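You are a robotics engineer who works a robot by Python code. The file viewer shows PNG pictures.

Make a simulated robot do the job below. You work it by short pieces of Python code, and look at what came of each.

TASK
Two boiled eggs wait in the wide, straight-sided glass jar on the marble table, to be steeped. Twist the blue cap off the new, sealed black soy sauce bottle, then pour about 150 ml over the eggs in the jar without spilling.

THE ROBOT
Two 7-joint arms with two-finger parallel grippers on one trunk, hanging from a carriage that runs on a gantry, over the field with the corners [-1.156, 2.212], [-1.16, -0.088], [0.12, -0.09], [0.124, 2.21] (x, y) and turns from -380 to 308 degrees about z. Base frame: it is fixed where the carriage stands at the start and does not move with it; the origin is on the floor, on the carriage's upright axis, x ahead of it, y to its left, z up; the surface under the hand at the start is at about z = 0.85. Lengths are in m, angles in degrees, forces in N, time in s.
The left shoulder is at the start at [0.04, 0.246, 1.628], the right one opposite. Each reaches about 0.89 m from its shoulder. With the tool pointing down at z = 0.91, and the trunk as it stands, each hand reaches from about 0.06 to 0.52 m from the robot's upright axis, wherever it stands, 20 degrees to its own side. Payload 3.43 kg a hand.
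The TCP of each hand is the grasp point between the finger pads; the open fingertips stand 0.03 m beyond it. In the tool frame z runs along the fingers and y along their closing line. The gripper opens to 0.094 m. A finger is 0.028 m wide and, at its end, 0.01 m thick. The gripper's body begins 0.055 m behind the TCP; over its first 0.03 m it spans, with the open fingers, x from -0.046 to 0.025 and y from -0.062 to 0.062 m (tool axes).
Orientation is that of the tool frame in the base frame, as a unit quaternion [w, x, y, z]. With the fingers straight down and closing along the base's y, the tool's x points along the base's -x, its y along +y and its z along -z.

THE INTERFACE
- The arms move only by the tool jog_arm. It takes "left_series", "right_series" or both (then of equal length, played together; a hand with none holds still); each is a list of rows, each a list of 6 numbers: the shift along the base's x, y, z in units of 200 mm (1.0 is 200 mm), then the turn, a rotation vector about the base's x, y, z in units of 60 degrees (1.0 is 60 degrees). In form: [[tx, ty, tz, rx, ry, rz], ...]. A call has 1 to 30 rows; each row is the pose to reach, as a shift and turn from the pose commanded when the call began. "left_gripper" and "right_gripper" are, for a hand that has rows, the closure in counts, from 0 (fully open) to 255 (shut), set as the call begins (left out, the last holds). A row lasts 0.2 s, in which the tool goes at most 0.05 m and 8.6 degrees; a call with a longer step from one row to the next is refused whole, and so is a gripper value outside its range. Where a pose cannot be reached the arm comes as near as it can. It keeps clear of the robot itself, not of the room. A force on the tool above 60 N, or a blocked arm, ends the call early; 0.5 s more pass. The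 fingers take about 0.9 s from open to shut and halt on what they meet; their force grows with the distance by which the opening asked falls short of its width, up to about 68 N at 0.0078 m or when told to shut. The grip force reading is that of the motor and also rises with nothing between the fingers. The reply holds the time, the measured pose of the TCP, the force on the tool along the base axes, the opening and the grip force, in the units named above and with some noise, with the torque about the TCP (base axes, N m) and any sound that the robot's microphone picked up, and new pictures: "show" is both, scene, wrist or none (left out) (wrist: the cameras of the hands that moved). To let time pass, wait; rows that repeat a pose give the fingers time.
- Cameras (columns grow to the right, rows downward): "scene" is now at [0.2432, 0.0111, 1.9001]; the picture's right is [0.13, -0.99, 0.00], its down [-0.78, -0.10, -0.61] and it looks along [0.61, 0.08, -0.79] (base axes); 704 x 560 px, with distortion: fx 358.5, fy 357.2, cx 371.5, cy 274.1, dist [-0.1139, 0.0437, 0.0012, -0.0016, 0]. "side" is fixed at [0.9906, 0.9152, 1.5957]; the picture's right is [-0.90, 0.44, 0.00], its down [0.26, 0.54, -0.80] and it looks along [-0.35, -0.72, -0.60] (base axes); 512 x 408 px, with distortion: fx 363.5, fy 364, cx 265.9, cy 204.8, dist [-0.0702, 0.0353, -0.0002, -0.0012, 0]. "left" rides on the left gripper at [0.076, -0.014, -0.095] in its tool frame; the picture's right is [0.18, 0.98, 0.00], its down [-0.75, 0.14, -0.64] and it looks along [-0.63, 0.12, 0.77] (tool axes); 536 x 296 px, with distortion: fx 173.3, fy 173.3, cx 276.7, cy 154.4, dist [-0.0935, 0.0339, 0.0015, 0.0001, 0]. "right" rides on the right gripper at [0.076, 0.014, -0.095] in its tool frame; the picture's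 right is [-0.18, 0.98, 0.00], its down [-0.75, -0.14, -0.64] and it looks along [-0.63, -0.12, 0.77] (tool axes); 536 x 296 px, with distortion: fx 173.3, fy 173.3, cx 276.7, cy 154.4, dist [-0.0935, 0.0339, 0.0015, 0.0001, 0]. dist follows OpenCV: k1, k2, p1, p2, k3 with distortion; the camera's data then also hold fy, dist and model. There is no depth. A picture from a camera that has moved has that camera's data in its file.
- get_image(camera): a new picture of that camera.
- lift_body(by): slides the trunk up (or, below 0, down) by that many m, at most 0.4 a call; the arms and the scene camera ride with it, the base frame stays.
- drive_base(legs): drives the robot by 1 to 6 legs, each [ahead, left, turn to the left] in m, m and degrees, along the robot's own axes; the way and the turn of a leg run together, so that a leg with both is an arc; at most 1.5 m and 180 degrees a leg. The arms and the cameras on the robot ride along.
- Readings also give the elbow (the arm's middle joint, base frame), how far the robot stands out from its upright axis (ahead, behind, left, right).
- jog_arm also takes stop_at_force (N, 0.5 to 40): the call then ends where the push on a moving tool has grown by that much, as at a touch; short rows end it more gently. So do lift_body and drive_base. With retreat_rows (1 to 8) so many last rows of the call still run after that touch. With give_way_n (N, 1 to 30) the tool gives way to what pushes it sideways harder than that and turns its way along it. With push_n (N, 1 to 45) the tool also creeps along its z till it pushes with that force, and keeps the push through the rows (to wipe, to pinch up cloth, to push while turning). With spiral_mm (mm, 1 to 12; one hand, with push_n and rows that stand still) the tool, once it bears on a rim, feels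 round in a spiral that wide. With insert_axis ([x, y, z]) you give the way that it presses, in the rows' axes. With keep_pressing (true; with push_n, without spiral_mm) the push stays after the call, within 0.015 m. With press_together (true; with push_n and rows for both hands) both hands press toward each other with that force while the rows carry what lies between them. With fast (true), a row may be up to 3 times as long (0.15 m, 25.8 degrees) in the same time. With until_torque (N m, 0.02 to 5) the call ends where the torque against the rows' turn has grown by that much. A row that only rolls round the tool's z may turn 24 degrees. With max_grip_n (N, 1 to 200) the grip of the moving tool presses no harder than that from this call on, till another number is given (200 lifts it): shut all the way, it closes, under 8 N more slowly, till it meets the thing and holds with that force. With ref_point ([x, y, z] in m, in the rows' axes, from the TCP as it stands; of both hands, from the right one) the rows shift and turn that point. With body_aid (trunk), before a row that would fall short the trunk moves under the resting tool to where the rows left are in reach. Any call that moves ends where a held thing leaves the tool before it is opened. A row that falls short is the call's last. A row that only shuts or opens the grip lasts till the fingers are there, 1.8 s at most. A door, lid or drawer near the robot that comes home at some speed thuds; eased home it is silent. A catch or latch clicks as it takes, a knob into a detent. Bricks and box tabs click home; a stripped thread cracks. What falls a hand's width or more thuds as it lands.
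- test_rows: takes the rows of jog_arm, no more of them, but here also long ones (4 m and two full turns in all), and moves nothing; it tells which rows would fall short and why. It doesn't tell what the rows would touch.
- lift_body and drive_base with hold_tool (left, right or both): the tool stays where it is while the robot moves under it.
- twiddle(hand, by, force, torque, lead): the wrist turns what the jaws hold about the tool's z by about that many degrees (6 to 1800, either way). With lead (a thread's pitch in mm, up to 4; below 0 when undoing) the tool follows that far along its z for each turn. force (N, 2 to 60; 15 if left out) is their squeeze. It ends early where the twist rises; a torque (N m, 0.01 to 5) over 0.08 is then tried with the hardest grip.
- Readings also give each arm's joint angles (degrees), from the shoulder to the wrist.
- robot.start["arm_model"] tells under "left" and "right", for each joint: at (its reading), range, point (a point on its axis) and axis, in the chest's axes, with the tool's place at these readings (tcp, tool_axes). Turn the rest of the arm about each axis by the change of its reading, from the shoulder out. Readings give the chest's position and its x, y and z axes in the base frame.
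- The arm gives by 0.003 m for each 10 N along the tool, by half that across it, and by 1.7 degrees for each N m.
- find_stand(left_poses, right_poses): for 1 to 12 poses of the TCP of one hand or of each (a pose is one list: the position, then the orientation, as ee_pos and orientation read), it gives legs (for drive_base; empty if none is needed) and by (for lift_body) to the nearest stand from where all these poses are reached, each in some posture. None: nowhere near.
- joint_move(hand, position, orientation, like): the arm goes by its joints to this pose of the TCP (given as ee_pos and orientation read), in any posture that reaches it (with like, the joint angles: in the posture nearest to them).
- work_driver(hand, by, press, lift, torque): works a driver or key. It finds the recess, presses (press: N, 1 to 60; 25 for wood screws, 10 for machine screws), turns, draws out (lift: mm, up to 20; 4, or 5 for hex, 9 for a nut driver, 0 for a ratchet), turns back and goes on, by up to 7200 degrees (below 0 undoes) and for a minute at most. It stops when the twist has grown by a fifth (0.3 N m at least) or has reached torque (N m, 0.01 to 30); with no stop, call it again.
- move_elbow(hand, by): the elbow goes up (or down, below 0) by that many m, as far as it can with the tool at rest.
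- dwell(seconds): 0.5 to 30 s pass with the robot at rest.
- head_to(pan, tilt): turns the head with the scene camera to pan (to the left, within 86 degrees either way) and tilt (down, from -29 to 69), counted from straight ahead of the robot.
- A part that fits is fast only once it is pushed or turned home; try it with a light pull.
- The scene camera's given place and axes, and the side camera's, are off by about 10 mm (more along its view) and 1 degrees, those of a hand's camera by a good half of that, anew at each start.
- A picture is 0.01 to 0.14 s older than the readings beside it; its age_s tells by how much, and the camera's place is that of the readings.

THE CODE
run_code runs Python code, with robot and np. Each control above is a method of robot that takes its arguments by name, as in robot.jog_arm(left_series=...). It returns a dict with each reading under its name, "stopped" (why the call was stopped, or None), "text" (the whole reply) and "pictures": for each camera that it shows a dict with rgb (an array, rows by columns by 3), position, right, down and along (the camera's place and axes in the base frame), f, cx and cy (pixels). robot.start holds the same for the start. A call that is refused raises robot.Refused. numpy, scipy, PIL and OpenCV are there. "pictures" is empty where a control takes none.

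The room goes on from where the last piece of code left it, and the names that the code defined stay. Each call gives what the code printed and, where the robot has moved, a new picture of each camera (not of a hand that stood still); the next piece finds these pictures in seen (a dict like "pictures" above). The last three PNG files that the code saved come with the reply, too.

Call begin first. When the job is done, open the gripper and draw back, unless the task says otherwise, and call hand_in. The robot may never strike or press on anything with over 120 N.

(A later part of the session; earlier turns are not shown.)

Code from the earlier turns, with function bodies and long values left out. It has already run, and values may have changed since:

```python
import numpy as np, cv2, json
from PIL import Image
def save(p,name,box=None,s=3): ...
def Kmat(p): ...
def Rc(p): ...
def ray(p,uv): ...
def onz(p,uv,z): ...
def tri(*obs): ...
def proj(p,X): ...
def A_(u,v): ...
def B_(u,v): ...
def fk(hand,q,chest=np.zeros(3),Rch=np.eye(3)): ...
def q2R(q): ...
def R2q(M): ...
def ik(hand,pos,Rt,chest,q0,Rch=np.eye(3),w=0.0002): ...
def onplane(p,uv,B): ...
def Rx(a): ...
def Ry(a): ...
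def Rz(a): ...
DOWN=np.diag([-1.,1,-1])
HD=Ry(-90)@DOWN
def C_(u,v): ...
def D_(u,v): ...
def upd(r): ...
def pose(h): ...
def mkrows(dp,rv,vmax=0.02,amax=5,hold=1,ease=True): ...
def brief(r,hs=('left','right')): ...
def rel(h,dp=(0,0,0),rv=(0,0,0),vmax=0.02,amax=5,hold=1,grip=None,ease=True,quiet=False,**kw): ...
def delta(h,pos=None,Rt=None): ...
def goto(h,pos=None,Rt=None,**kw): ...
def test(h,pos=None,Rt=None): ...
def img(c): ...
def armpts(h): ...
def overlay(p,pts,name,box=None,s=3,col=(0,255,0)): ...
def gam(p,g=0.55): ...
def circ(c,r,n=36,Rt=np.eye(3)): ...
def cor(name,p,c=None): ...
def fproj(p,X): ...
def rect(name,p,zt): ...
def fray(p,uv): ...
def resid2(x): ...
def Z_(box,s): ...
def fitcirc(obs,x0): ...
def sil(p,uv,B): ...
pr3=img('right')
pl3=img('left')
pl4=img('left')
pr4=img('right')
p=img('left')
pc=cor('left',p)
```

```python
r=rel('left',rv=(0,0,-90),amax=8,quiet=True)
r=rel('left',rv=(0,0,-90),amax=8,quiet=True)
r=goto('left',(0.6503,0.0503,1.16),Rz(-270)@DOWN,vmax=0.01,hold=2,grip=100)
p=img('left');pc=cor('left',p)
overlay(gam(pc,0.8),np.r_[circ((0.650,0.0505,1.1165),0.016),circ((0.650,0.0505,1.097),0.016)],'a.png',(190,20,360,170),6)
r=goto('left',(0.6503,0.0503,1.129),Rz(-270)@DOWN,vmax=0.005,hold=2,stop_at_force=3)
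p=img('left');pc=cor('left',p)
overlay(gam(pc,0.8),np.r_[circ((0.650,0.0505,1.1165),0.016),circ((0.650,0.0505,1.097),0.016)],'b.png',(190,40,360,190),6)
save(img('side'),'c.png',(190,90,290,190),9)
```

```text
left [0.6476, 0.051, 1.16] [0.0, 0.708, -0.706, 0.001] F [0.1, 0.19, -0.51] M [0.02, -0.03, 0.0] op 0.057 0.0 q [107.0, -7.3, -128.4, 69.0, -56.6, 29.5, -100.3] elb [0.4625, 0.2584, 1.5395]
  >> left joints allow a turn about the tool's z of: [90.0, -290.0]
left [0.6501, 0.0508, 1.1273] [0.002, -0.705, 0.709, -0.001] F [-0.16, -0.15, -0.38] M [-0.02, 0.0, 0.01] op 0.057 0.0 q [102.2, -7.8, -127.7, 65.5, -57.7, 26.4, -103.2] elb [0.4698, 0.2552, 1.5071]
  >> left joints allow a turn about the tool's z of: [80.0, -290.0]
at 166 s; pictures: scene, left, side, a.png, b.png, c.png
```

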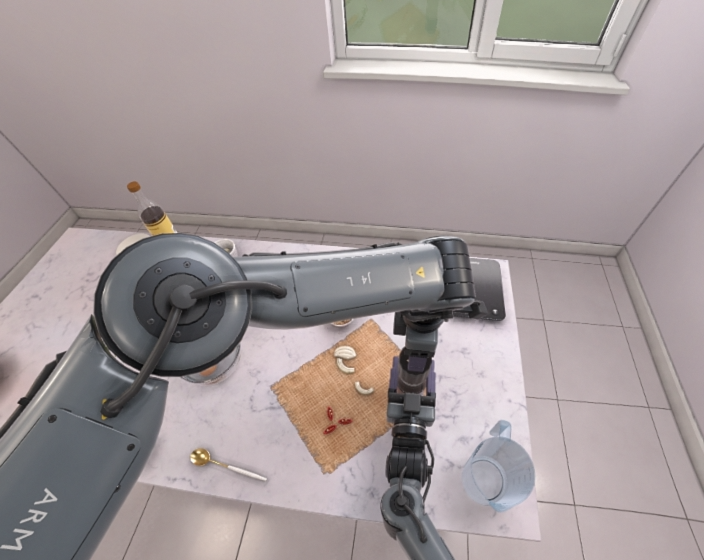

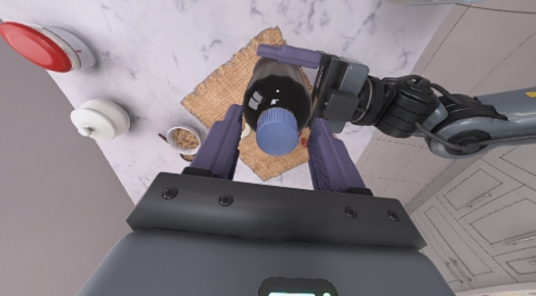

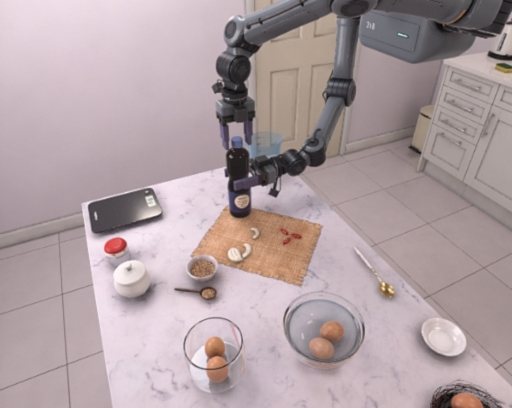

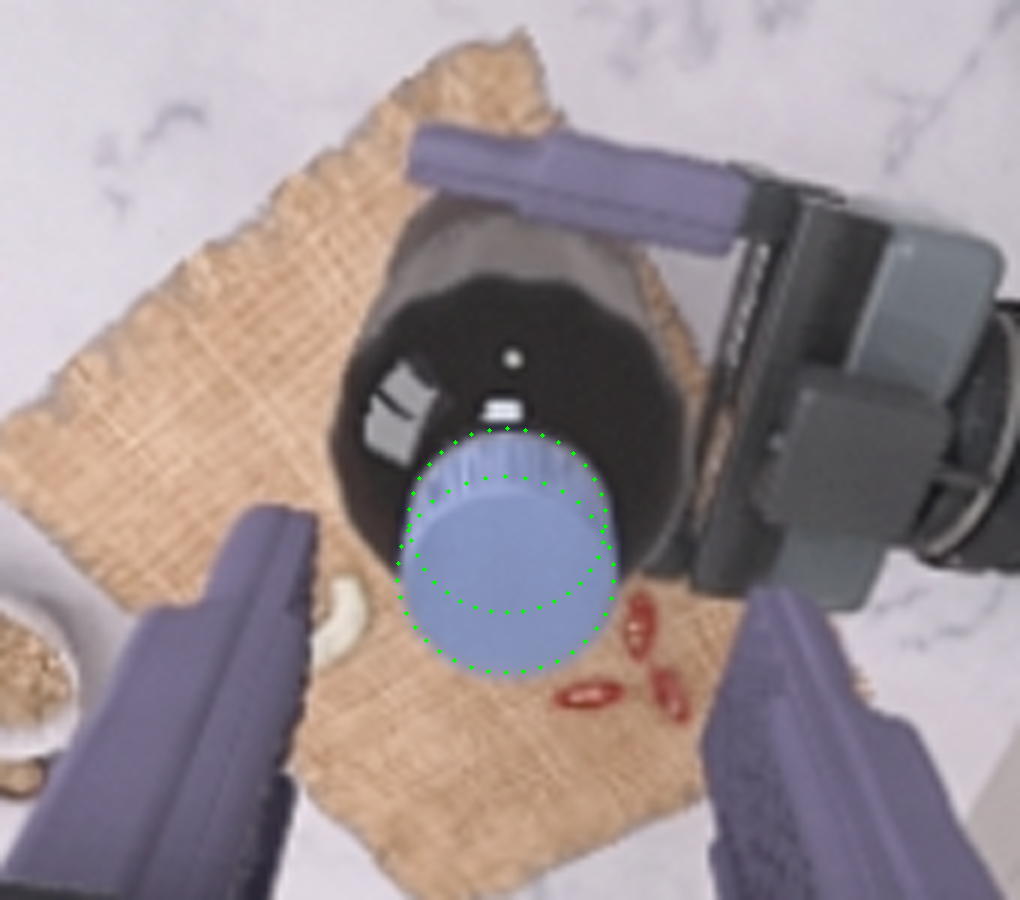

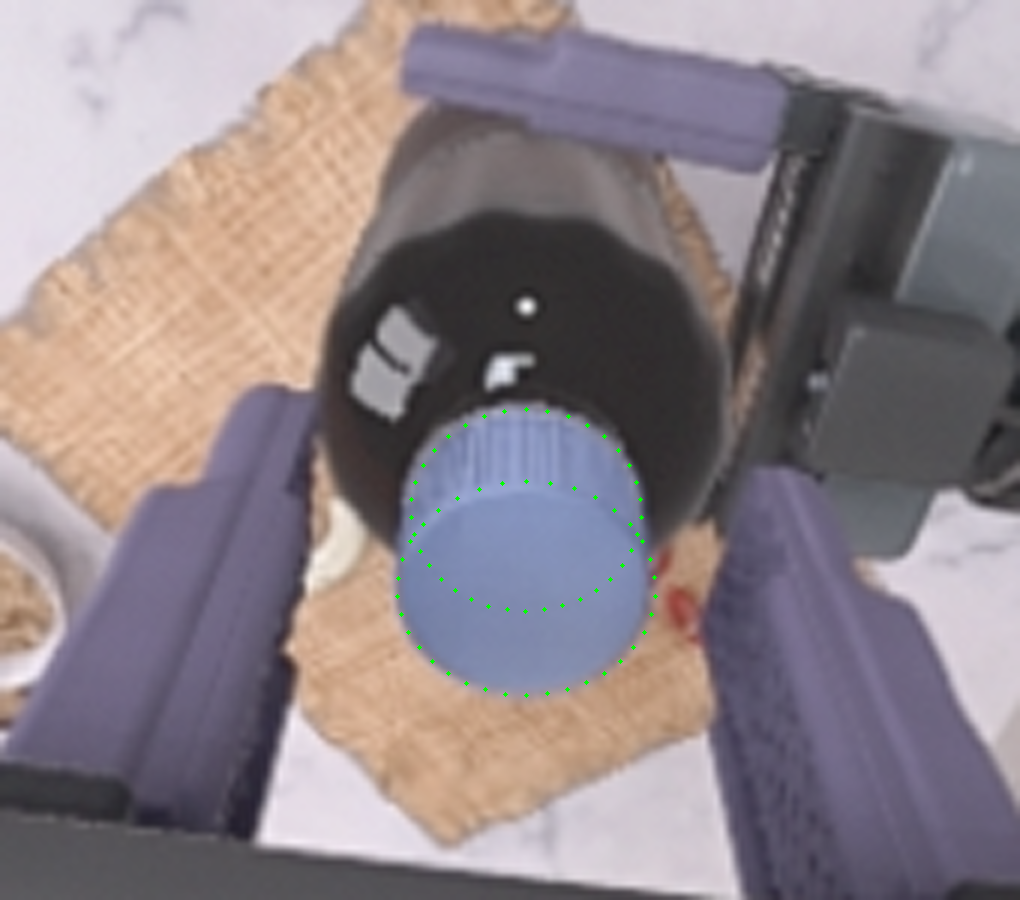

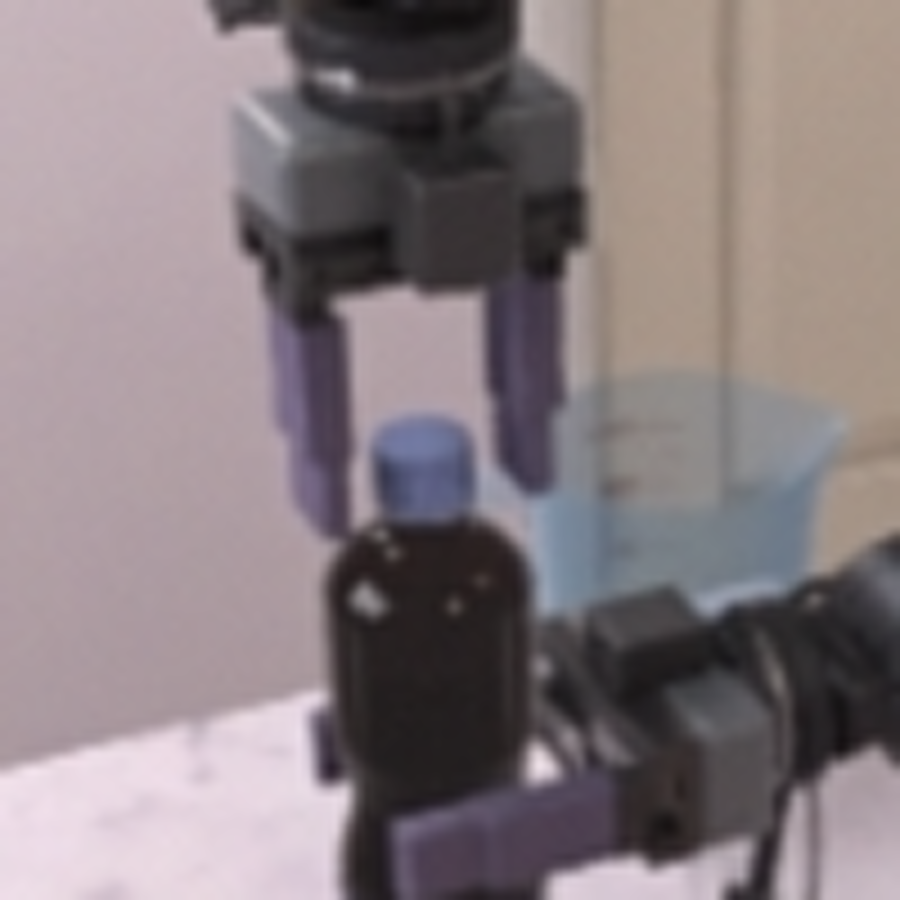

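```python
r=rel('left',(0,0,0.002),hold=2)
r=rel('left',grip=255,max_grip_n=7,hold=8)
r=rel('left',grip=255,max_grip_n=60,hold=8); brief(r,('right',))
save(img('left'),'b.png',(190,40,360,190),6)
```

```text
left [0.6518, 0.0526, 1.1303] [0.002, -0.705, 0.709, -0.001] F [-0.12, 0.43, -0.25] M [0.01, 0.0, 0.01] op 0.057 0.0 q [102.5, -7.8, -127.6, 65.4, -57.8, 26.7, -103.3] elb [0.4676, 0.255, 1.5089]
  >> left joints allow a turn about the tool's z of: [80.0, -290.0]
left [0.6518, 0.0525, 1.1301] [-0.002, -0.706, 0.708, 0.002] F [-0.08, -0.07, 0.08] M [0.0, -0.01, -0.02] op 0.0314 7.3 q [102.4, -8.0, -127.8, 64.9, -57.9, 27.3, -103.6] elb [0.4717, 0.2535, 1.5094]
  >> left joints allow a turn about the tool's z of: [80.0, -290.0]
left [0.6518, 0.0525, 1.1301] [-0.002, -0.706, 0.708, 0.002] F [-0.08, 0.01, 0.23] M [0.0, 0.0, 0.0] op 0.0306 55.5 q [102.3, -8.0, -127.8, 64.8, -58.0, 27.4, -103.6] elb [0.4674, 0.2531, 1.509]
  >> left joints allow a turn about the tool's z of: [80.0, -290.0]
right [0.6506, 0.0503, 0.9901] [0.708, -0.002, 0.706, 0.002] F [-0.08, 0.19, 0.02] M [-0.02, 0.02, -0.03] op 0.0661 37.6 q [2.6, -6.8, -35.9, 66.7, 37.6, 16.3, 7.2] elb [0.1771, -0.109, 1.1259]
  >> left joints allow a turn about the tool's z of: [80.0, -290.0]
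at 174 s; pictures: scene, right, left, side, b.png
```

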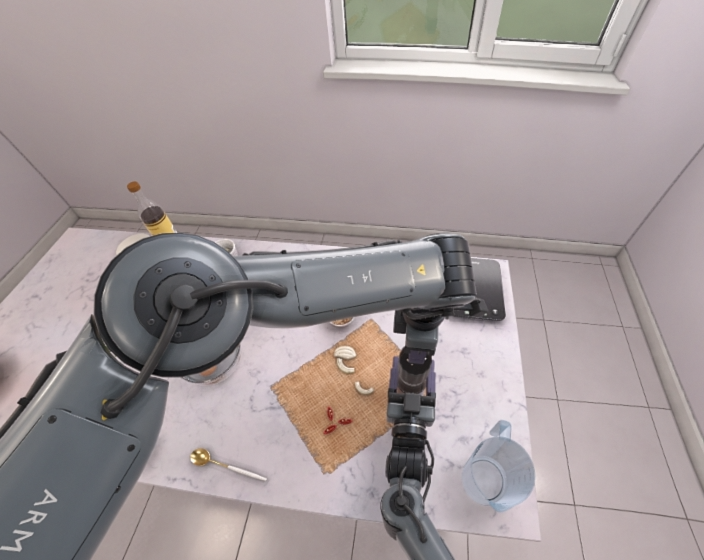

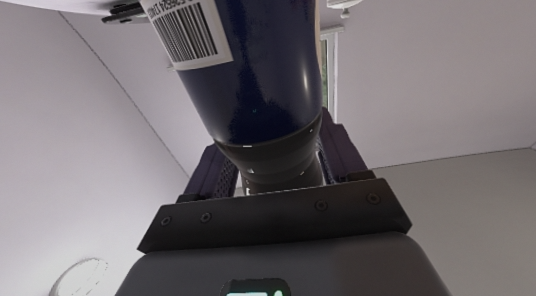

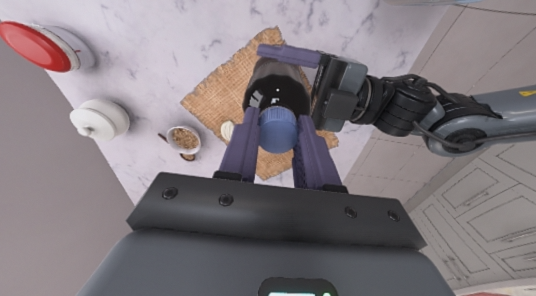

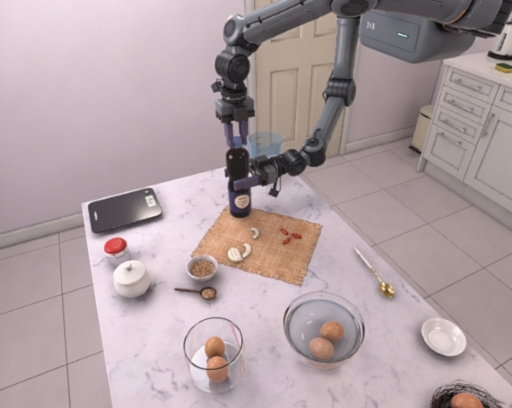

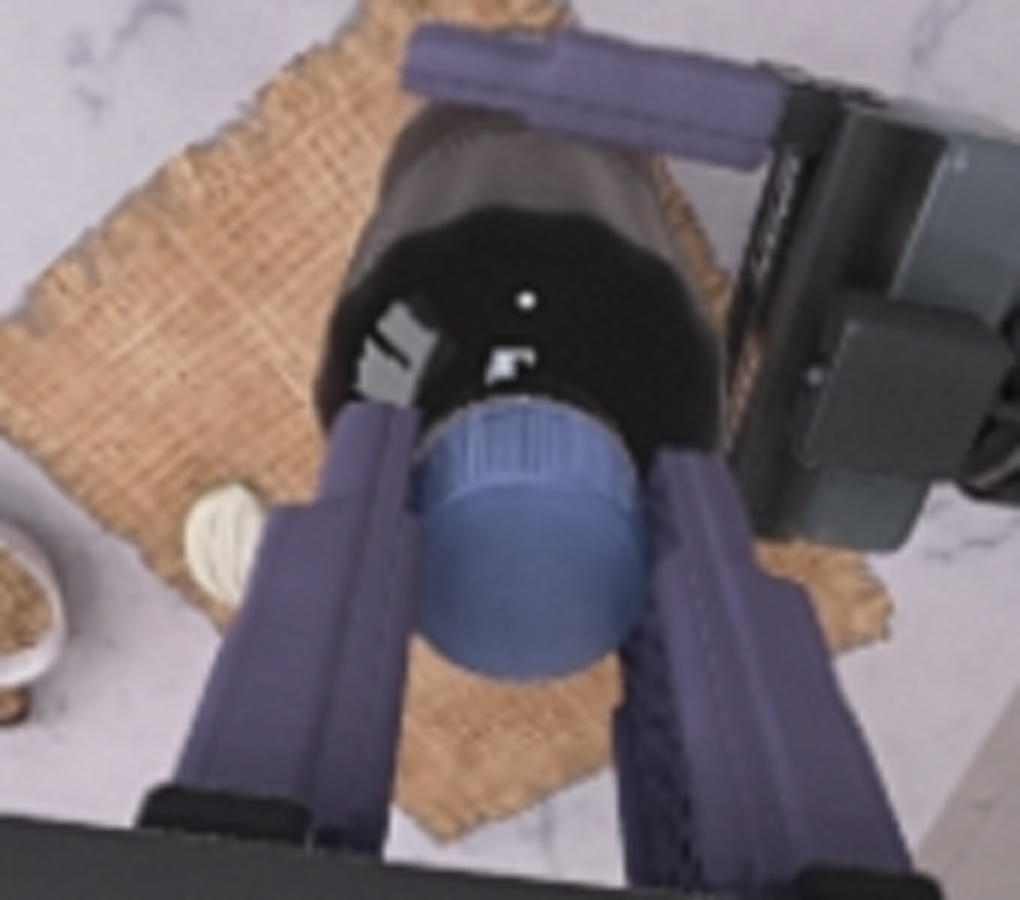

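```python
TURN=0
def turn(a,amax=2,pitch=0.003,**kw):
    global TURN
    r=rel('left',(0,0,pitch*a/360),(0,0,a),amax=amax,hold=2,ease=False,quiet=True,**kw); TURN+=a
    snd=[l for l in r['text'].split('\n') if not any(l.startswith(x) for x in ('left','right','clock','trunk travel','robot x','stands out','chest','head pan'))]
    print(TURN,'L',r['left_ee_pos'],r['left_mean force'] if 'left_mean force' in r else r['left_force'],r['left_moment'],r['left_opening'],'R',r['right_force'],r['right_moment'],snd)
    return r
for a in (4,4,6,8,8):
    r=turn(a)
    if r['stopped'] or abs(r['left_moment'][2])>1.8: break
pr5=img('right')
Image.fromarray(np.hstack([gam(pr4)['rgb'][:200,120:400],gam(pr5)['rgb'][:200,120:400]])).resize((1400,500)).save('a.png')
```

```text
4 L [0.6517, 0.0523, 1.1301] [0.22, -0.35, 0.14] [0.02, -0.01, -0.52] 0.0306 R [-1.4, -0.7, 1.3] [0.02, -0.01, 0.42] []
8 L [0.6523, 0.0509, 1.1311] [-0.23, 2.2, 0.55] [0.02, 0.07, -0.55] 0.0306 R [-0.3, -2.3, 3.4] [0.11, 0.01, 0.51] []
14 L [0.6522, 0.0506, 1.1311] [0.06, 1.93, -0.18] [0.0, -0.01, -0.78] 0.0306 R [0.0, -1.8, 3.3] [0.01, 0.0, 0.73] []
22 L [0.6522, 0.051, 1.1312] [-0.5, 0.63, 0.31] [-0.03, -0.04, -0.57] 0.0305 R [-0.3, -1.4, 3.3] [-0.1, 0.06, 0.57] []
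30 L [0.6523, 0.0511, 1.1315] [-0.28, 0.74, 0.59] [-0.01, 0.15, -0.26] 0.0305 R [-1.1, -0.8, 4.3] [-0.11, -0.04, 0.2] []
at 179 s; pictures: scene, right, left, side, a.png
```

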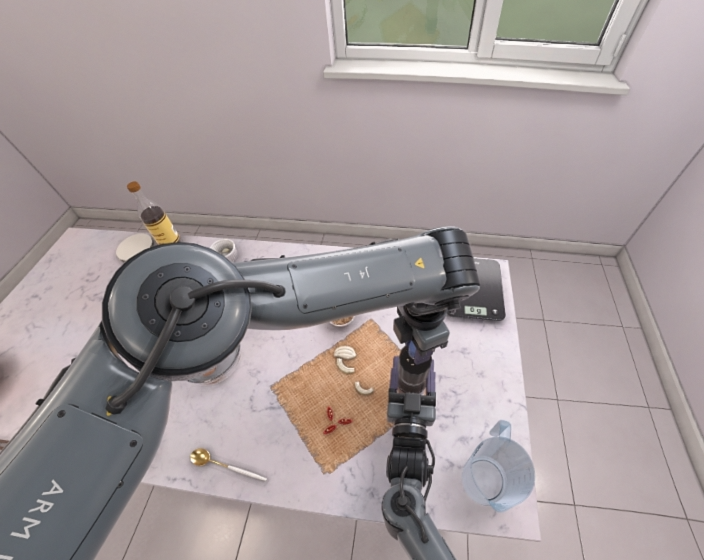

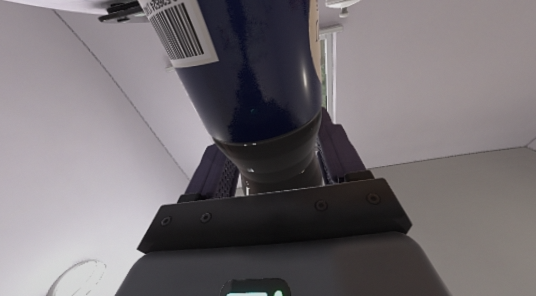

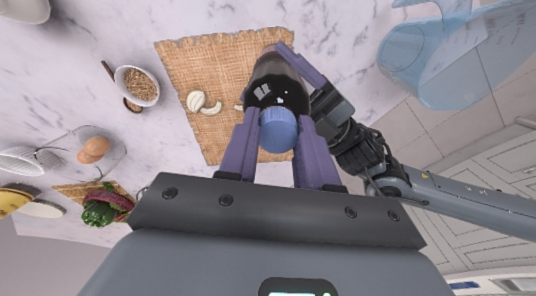

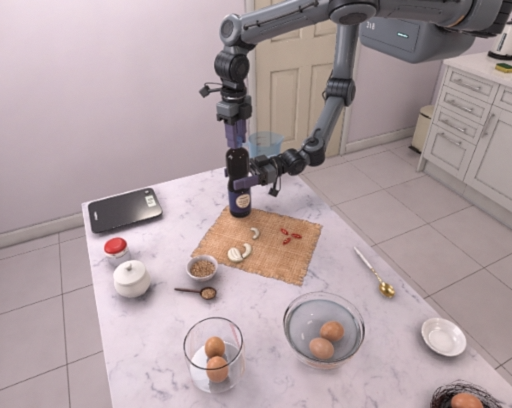

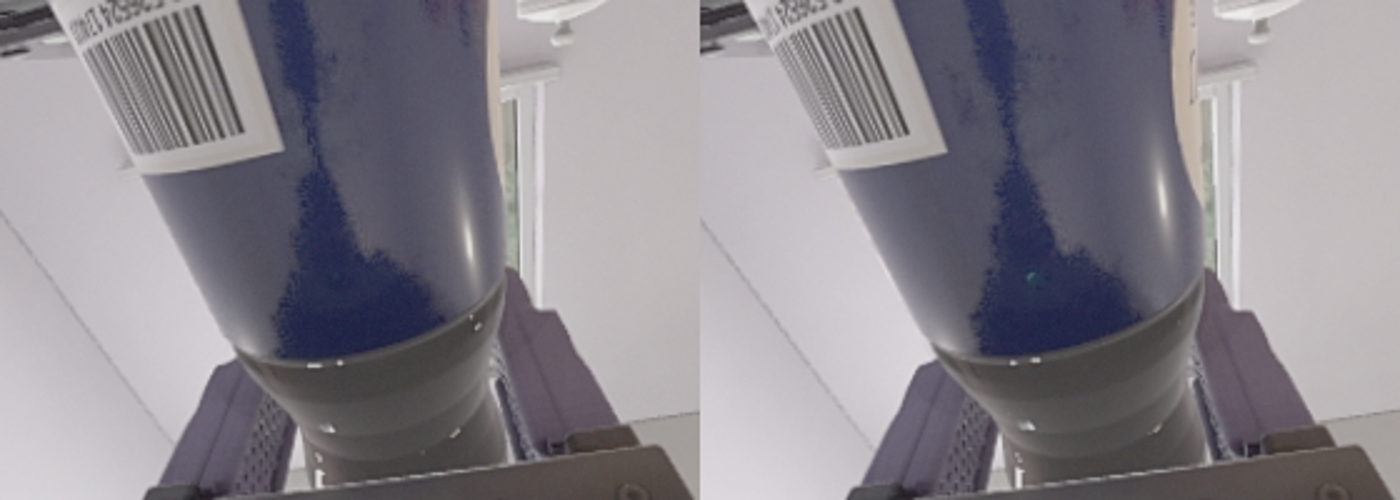

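```python
for a in (10,15,20,25,30,30,40,40):
    r=turn(a,amax=4)
    if r['stopped'] or abs(r['left_moment'][2])>1.0 or np.linalg.norm(r['left_force'])>12: break
pr6=img('right')
Image.fromarray(np.hstack([gam(pr5)['rgb'][:200,120:400],gam(pr6)['rgb'][:200,120:400]])).resize((1400,500)).save('a.png')
brief(r)
```

```text
40 L [0.6521, 0.051, 1.1314] [0.24, 0.02, -0.04] [-0.01, 0.15, 0.0] 0.0305 R [-0.7, -0.2, 2.6] [-0.08, -0.11, 0.02] []
55 L [0.6519, 0.0508, 1.1316] [0.14, -0.13, 0.16] [0.0, 0.17, 0.04] 0.0305 R [-0.3, -0.7, 3.1] [-0.04, -0.17, 0.01] []
75 L [0.6526, 0.0518, 1.1318] [0.85, -0.23, -0.32] [-0.06, 0.0, -0.02] 0.0305 R [-0.4, -0.4, 4.1] [0.0, -0.02, 0.04] []
100 L [0.6525, 0.0516, 1.1321] [-0.27, -0.46, 3.12] [-0.06, -0.03, -0.01] 0.0305 R [-0.7, -0.6, 3.7] [0.01, 0.03, -0.02] []
130 L [0.652, 0.0499, 1.1321] [-1.14, -0.3, 3.32] [0.01, 0.04, -0.03] 0.0305 R [-0.3, -0.7, 5.0] [-0.08, 0.1, -0.01] []
160 L [0.6513, 0.0494, 1.1319] [-0.54, 0.78, 3.59] [0.1, -0.07, -0.04] 0.0305 R [-0.4, -1.1, 5.0] [0.09, -0.01, 0.02] []
200 L [0.6518, 0.0507, 1.133] [-0.11, 0.36, 0.82] [0.15, 0.03, -0.06] 0.0305 R [0.3, 0.1, 4.6] [-0.18, -0.03, 0.02] []
240 L [0.6521, 0.0502, 1.1318] [0.09, 1.04, 2.89] [0.07, 0.0, -0.05] 0.0305 R [-1.4, -0.3, 5.6] [-0.04, -0.13, 0.02] []
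left [0.6521, 0.0502, 1.1318] [0.0, 0.259, 0.966, 0.003] F [0.09, 1.04, 2.89] M [0.07, 0.0, -0.05] op 0.0305 55.5 q [94.6, -5.3, -112.6, 59.3, -72.4, 15.2, 126.1] elb [0.4733, 0.2656, 1.4739]
right [0.6524, 0.0518, 0.991] [0.71, 0.001, 0.704, 0.001] F [-0.89, -0.62, 3.82] M [-0.04, -0.13, 0.02] op 0.0649 39.7 q [2.8, -6.7, -36.2, 66.4, 38.0, 16.6, 7.7] elb [0.1818, -0.108, 1.1247]
  >> left joints allow a turn about the tool's z of: [320.0, -50.0]
at 195 s; pictures: scene, right, left, side, a.png
```

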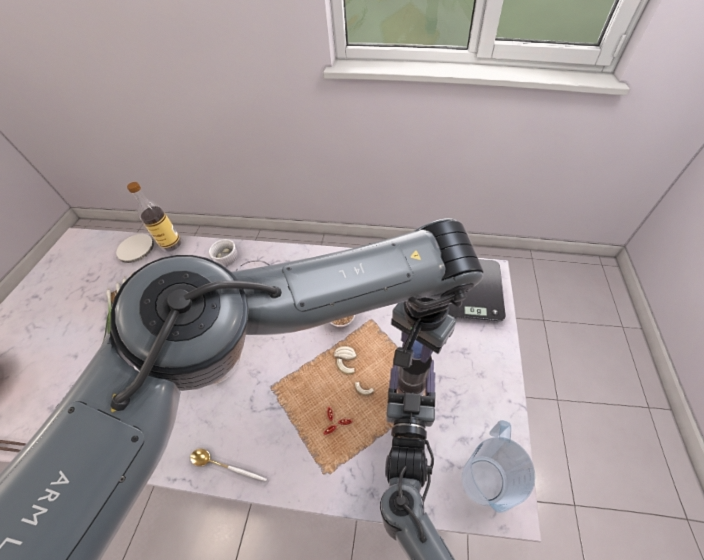

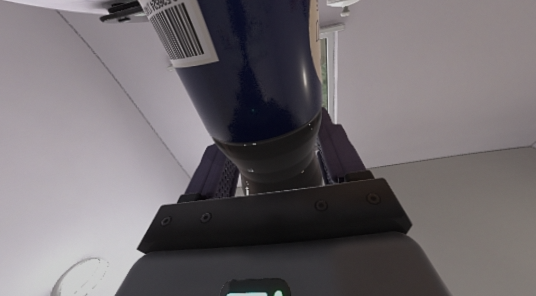

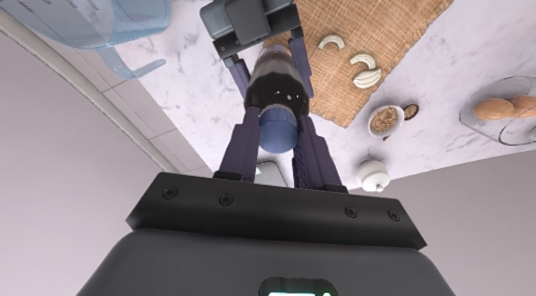

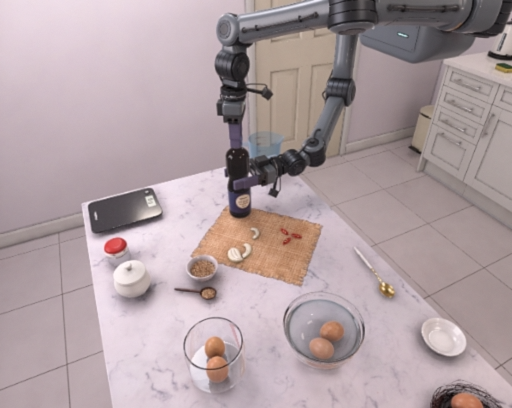

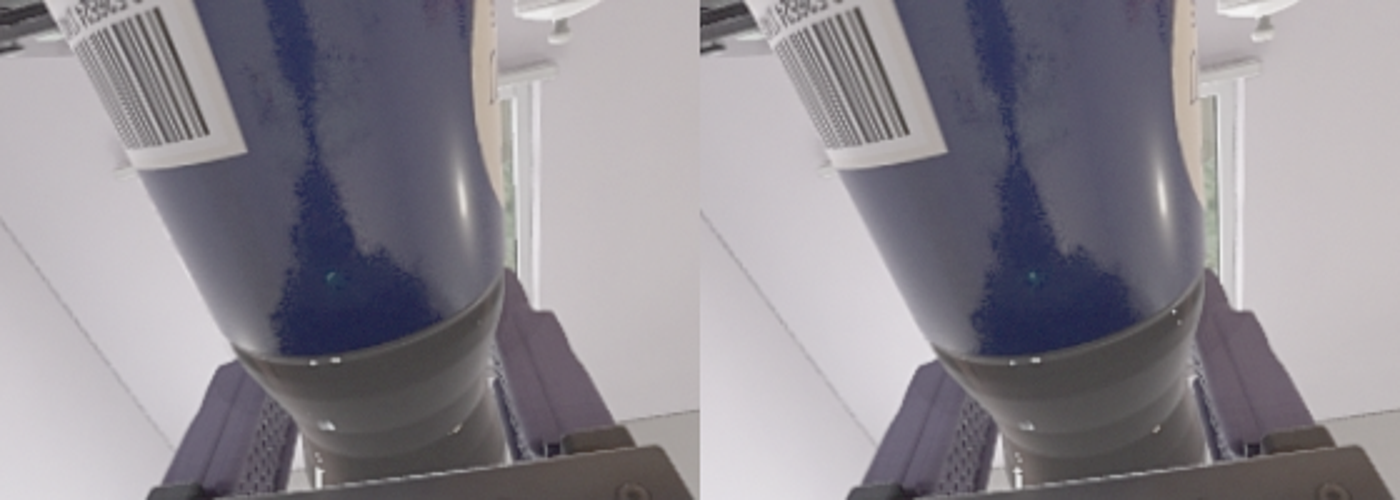

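```python
r=turn(30,amax=4)
r=rel('left',(0,0,0.002),vmax=0.001,hold=4); brief(r,('right',))
r=rel('left',(0,0,0.0015),vmax=0.001,hold=4); brief(r,('right',))
```

```text
270 L [0.6523, 0.0505, 1.132] [0.0, 0.35, 0.57] [-0.01, -0.01, -0.02] 0.0305 R [-1.5, -0.2, 5.1] [-0.01, -0.06, 0.05] []
left [0.652, 0.0506, 1.1322] [0.0, 0.002, 1.0, 0.003] F [-0.03, 0.18, -5.92] M [-0.02, 0.0, -0.02] op 0.0305 55.8 q [93.1, -5.0, -109.2, 57.9, -75.2, 12.7, 153.8] elb [0.4727, 0.2659, 1.4674]
  >> left joints allow a turn about the tool's z of: [350.0, -20.0]
right [0.6521, 0.0518, 0.991] [0.71, -0.002, 0.704, 0.002] F [-0.03, -0.48, 5.15] M [-0.08, -0.05, -0.01] op 0.0648 39.7 q [2.7, -6.8, -35.9, 66.8, 37.6, 16.5, 7.2] elb [0.1806, -0.1053, 1.1259]
  >> left joints allow a turn about the tool's z of: [350.0, -20.0]
left [0.6527, 0.0497, 1.1343] [0.0, 0.002, 1.0, 0.004] F [0.23, 1.07, -8.81] M [0.03, -0.03, -0.01] op 0.0305 55.1 q [93.1, -5.2, -109.2, 57.6, -75.3, 12.7, 153.8] elb [0.4764, 0.2661, 1.464]
  >> left joints allow a turn about the tool's z of: [350.0, -20.0]
right [0.6521, 0.0516, 0.9913] [0.71, 0.001, 0.704, 0.002] F [-0.3, -1.02, 5.83] M [0.05, -0.05, 0.0] op 0.0648 39.8 q [2.7, -6.8, -35.8, 66.8, 37.6, 16.5, 7.3] elb [0.1806, -0.1053, 1.1259]
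  >> left joints allow a turn about the tool's z of: [350.0, -20.0]
at 200 s; pictures: scene, right, left, side
```

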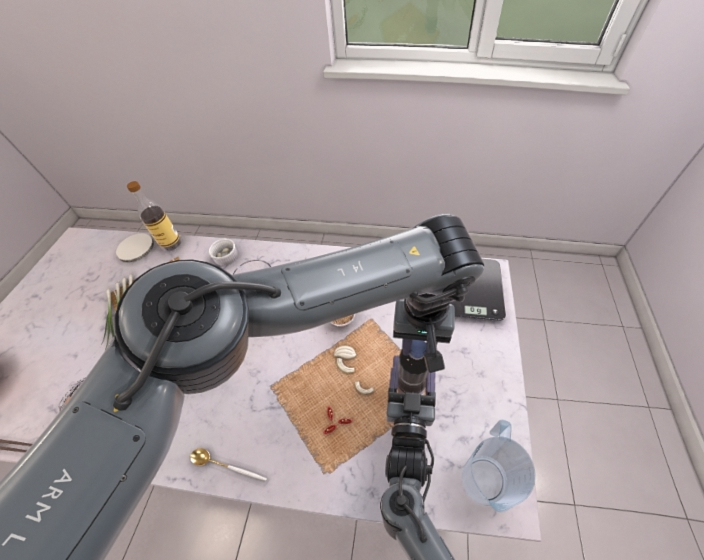

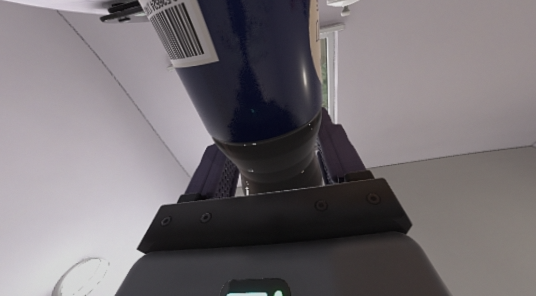

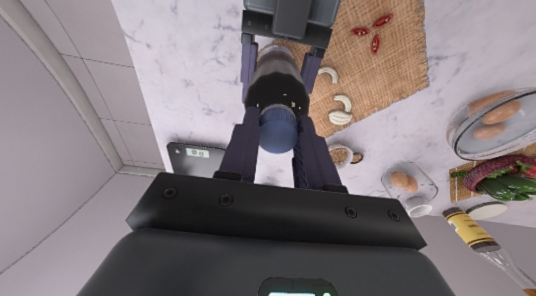

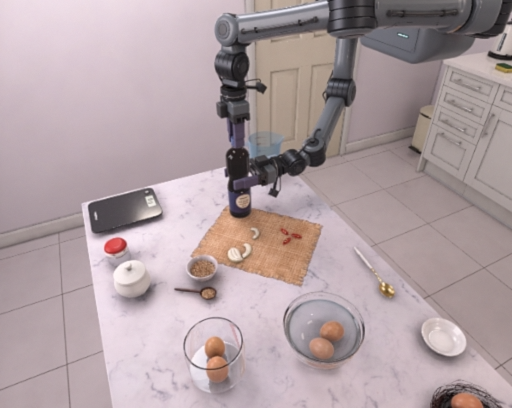

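```python
r=rel('left',(0,0,-0.0033),vmax=0.001,hold=3)
r=rel('left',grip=110,hold=5,quiet=True)
r=rel('left',rv=(0,0,-135),amax=8,quiet=True)
r=rel('left',rv=(0,0,-135),amax=8,hold=3)
p=img('left');pc=cor('left',p)
save(gam(p,0.8),'b.png',(190,40,360,190),6)
r=rel('left',grip=255,max_grip_n=30,hold=8)
```

```text
left [0.6532, 0.05, 1.134] [0.0, 0.002, 1.0, 0.003] F [-0.15, 1.2, -0.7] M [0.17, 0.06, -0.03] op 0.0305 55.1 q [93.0, -5.0, -109.1, 57.8, -75.3, 12.6, 153.7] elb [0.4754, 0.2681, 1.4637]
  >> left joints allow a turn about the tool's z of: [350.0, -20.0]
left [0.6518, 0.0496, 1.1333] [-0.001, 0.707, -0.707, 0.0] F [-0.03, 0.29, -0.12] M [0.02, -0.01, -0.03] op 0.0534 0.0 q [102.5, -8.1, -127.9, 65.1, -57.7, 27.0, -102.9] elb [0.4667, 0.2539, 1.5154]
  >> left joints allow a turn about the tool's z of: [80.0, -290.0]
left [0.6524, 0.0496, 1.1317] [0.0, -0.704, 0.71, 0.001] F [0.22, 0.15, 0.06] M [0.03, -0.11, -0.01] op 0.031 25.4 q [102.4, -8.3, -128.1, 64.7, -57.6, 27.5, -103.6] elb [0.4673, 0.2525, 1.5127]
  >> left joints allow a turn about the tool's z of: [80.0, -290.0]
at 218 s; pictures: scene, left, side, b.png
```

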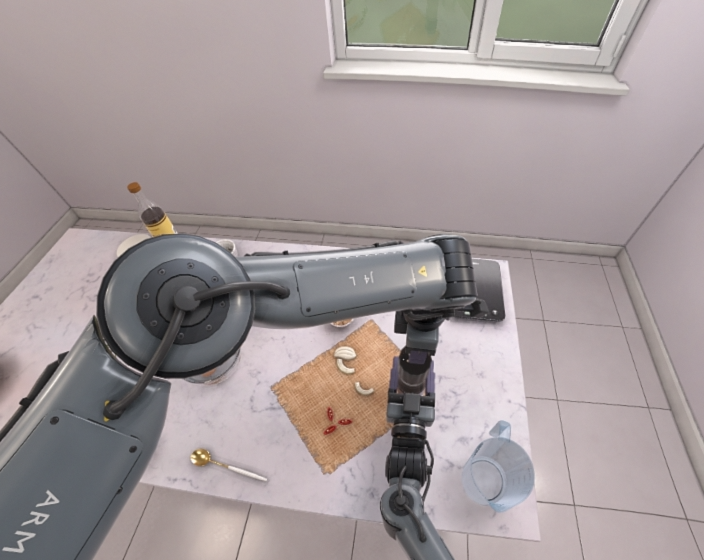

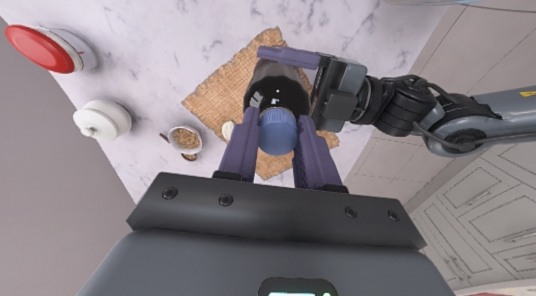

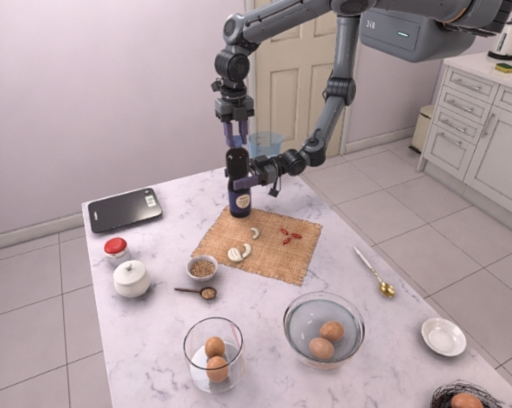

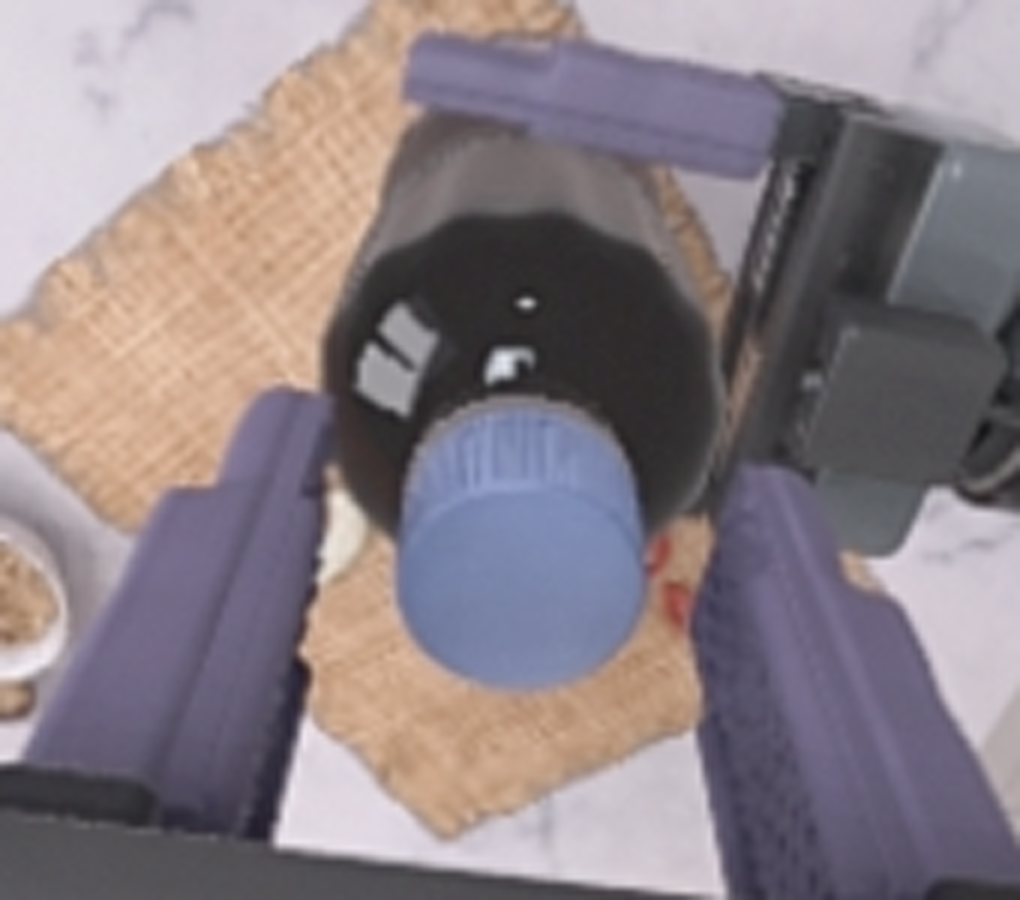

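```python
def pulltest():
    r=rel('left',(0,0,0.003),vmax=0.001,hold=5,quiet=True); f=r['left_mean force']; print('  pull',f,r['left_ee_pos'])
    if f[2]<-3:
        rel('left',(0,0,-0.003),vmax=0.001,hold=2,quiet=True); return False
    return True
free=False
for k in range(3):
    r=turn(45,amax=5); r=turn(45,amax=5)
    if r['stopped'] or abs(r['left_moment'][2])>0.6: break
    free=pulltest()
    if free: break
print(free)
save(img('side'),'c.png',(190,90,290,190),7)
```

```text
315 L [0.6534, 0.0516, 1.1325] [0.13, 0.2, 0.3] [-0.01, 0.0, 0.0] 0.031 R [-0.9, 0.1, 5.6] [0.0, 0.01, 0.02] []
360 L [0.6509, 0.0513, 1.1339] [0.57, -0.25, -0.14] [0.0, -0.06, 0.01] 0.031 R [-0.5, 0.2, 5.0] [-0.07, -0.07, 0.01] []
  pull [0.72, 0.26, -0.14] [0.6511, 0.0506, 1.1374]
True
at 225 s; pictures: scene, right, left, side, c.png
```

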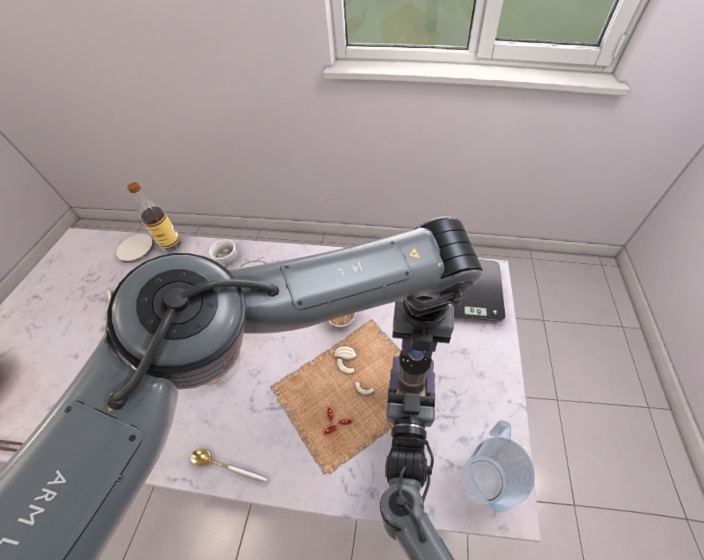

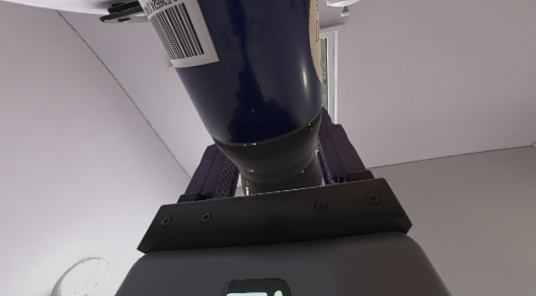

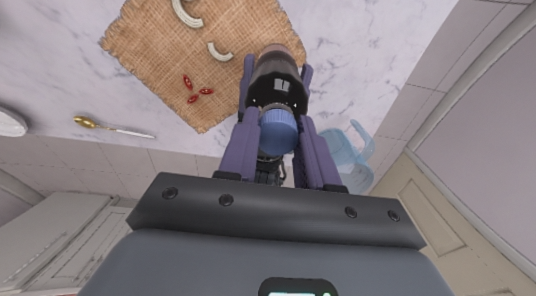

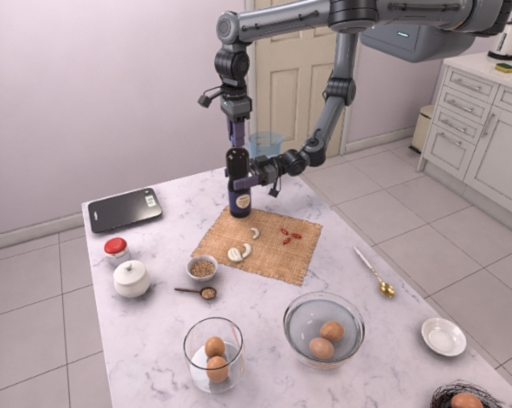

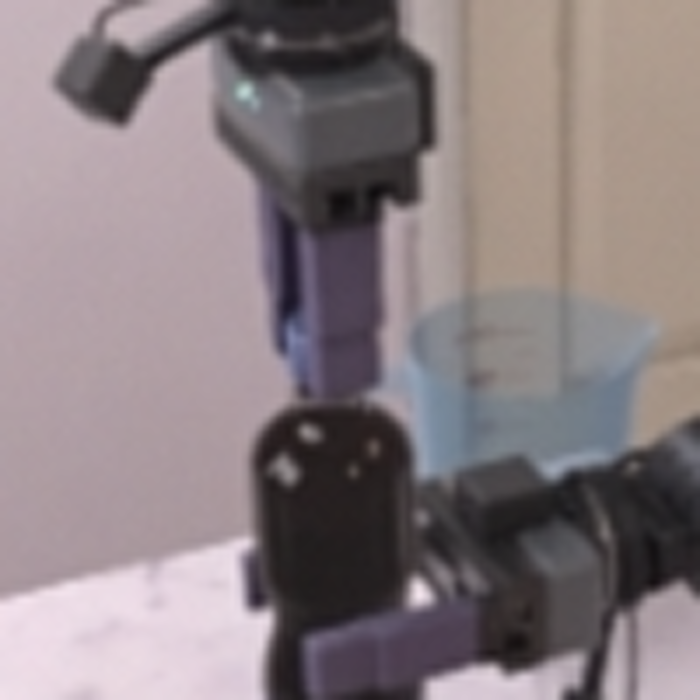

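```python
r=rel('left',(0,0,0.02),vmax=0.003,hold=2,stop_at_force=4)
if not r['stopped']:
    r=rel('left',(0,0,0.02),vmax=0.008,hold=2)
    r=goto('left',(0.652,0.10,1.18),Rz(-90)@DOWN,hold=2,amax=8)
    p=img('left'); save(gam(p,0.7),'a.png',(200,30,360,180),7)
    r=goto('left',(0.652,-0.0,1.17),Rz(-90)@DOWN,hold=2,amax=8)
    pm=img('left'); save(gam(pm,0.7),'b.png',(200,0,360,150),7)
save(img('side'),'c.png',(190,90,290,190),7)
```

```text
left [0.6517, 0.0509, 1.1559] [0.001, 1.0, -0.005, -0.002] F [-0.29, 0.26, 0.05] M [0.0, 0.01, -0.01] op 0.031 24.6 q [98.4, -4.9, -114.2, 61.5, -71.7, 19.3, -22.6] elb [0.4718, 0.2691, 1.4927]
  >> left joints allow a turn about the tool's z of: [170.0, -200.0]
left [0.6519, 0.0504, 1.1743] [0.001, 1.0, -0.005, -0.002] F [0.14, -0.57, 0.04] M [-0.04, 0.01, 0.0] op 0.031 24.8 q [100.2, -4.6, -113.2, 62.3, -73.2, 20.3, -22.6] elb [0.4694, 0.2723, 1.5057]
  >> left joints allow a turn about the tool's z of: [180.0, -200.0]
left [0.6514, 0.1009, 1.1826] [0.0, 0.706, 0.708, 0.002] F [0.01, -0.4, 0.13] M [-0.01, -0.02, -0.01] op 0.031 24.6 q [103.3, 3.4, -115.2, 72.1, -70.7, 19.9, 69.3] elb [0.4749, 0.3202, 1.524]
  >> left joints allow a turn about the tool's z of: [260.0, -110.0]
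left [0.654, 0.0001, 1.1714] [0.0, 0.707, 0.707, 0.002] F [0.04, -0.22, -0.05] M [0.0, -0.02, -0.02] op 0.031 24.3 q [100.0, -15.3, -118.4, 50.9, -71.2, 26.6, 68.4] elb [0.4593, 0.2099, 1.4981]
  >> left joints allow a turn about the tool's z of: [270.0, -110.0]
at 235 s; pictures: scene, right, left, side, a.png, b.png, c.png
```

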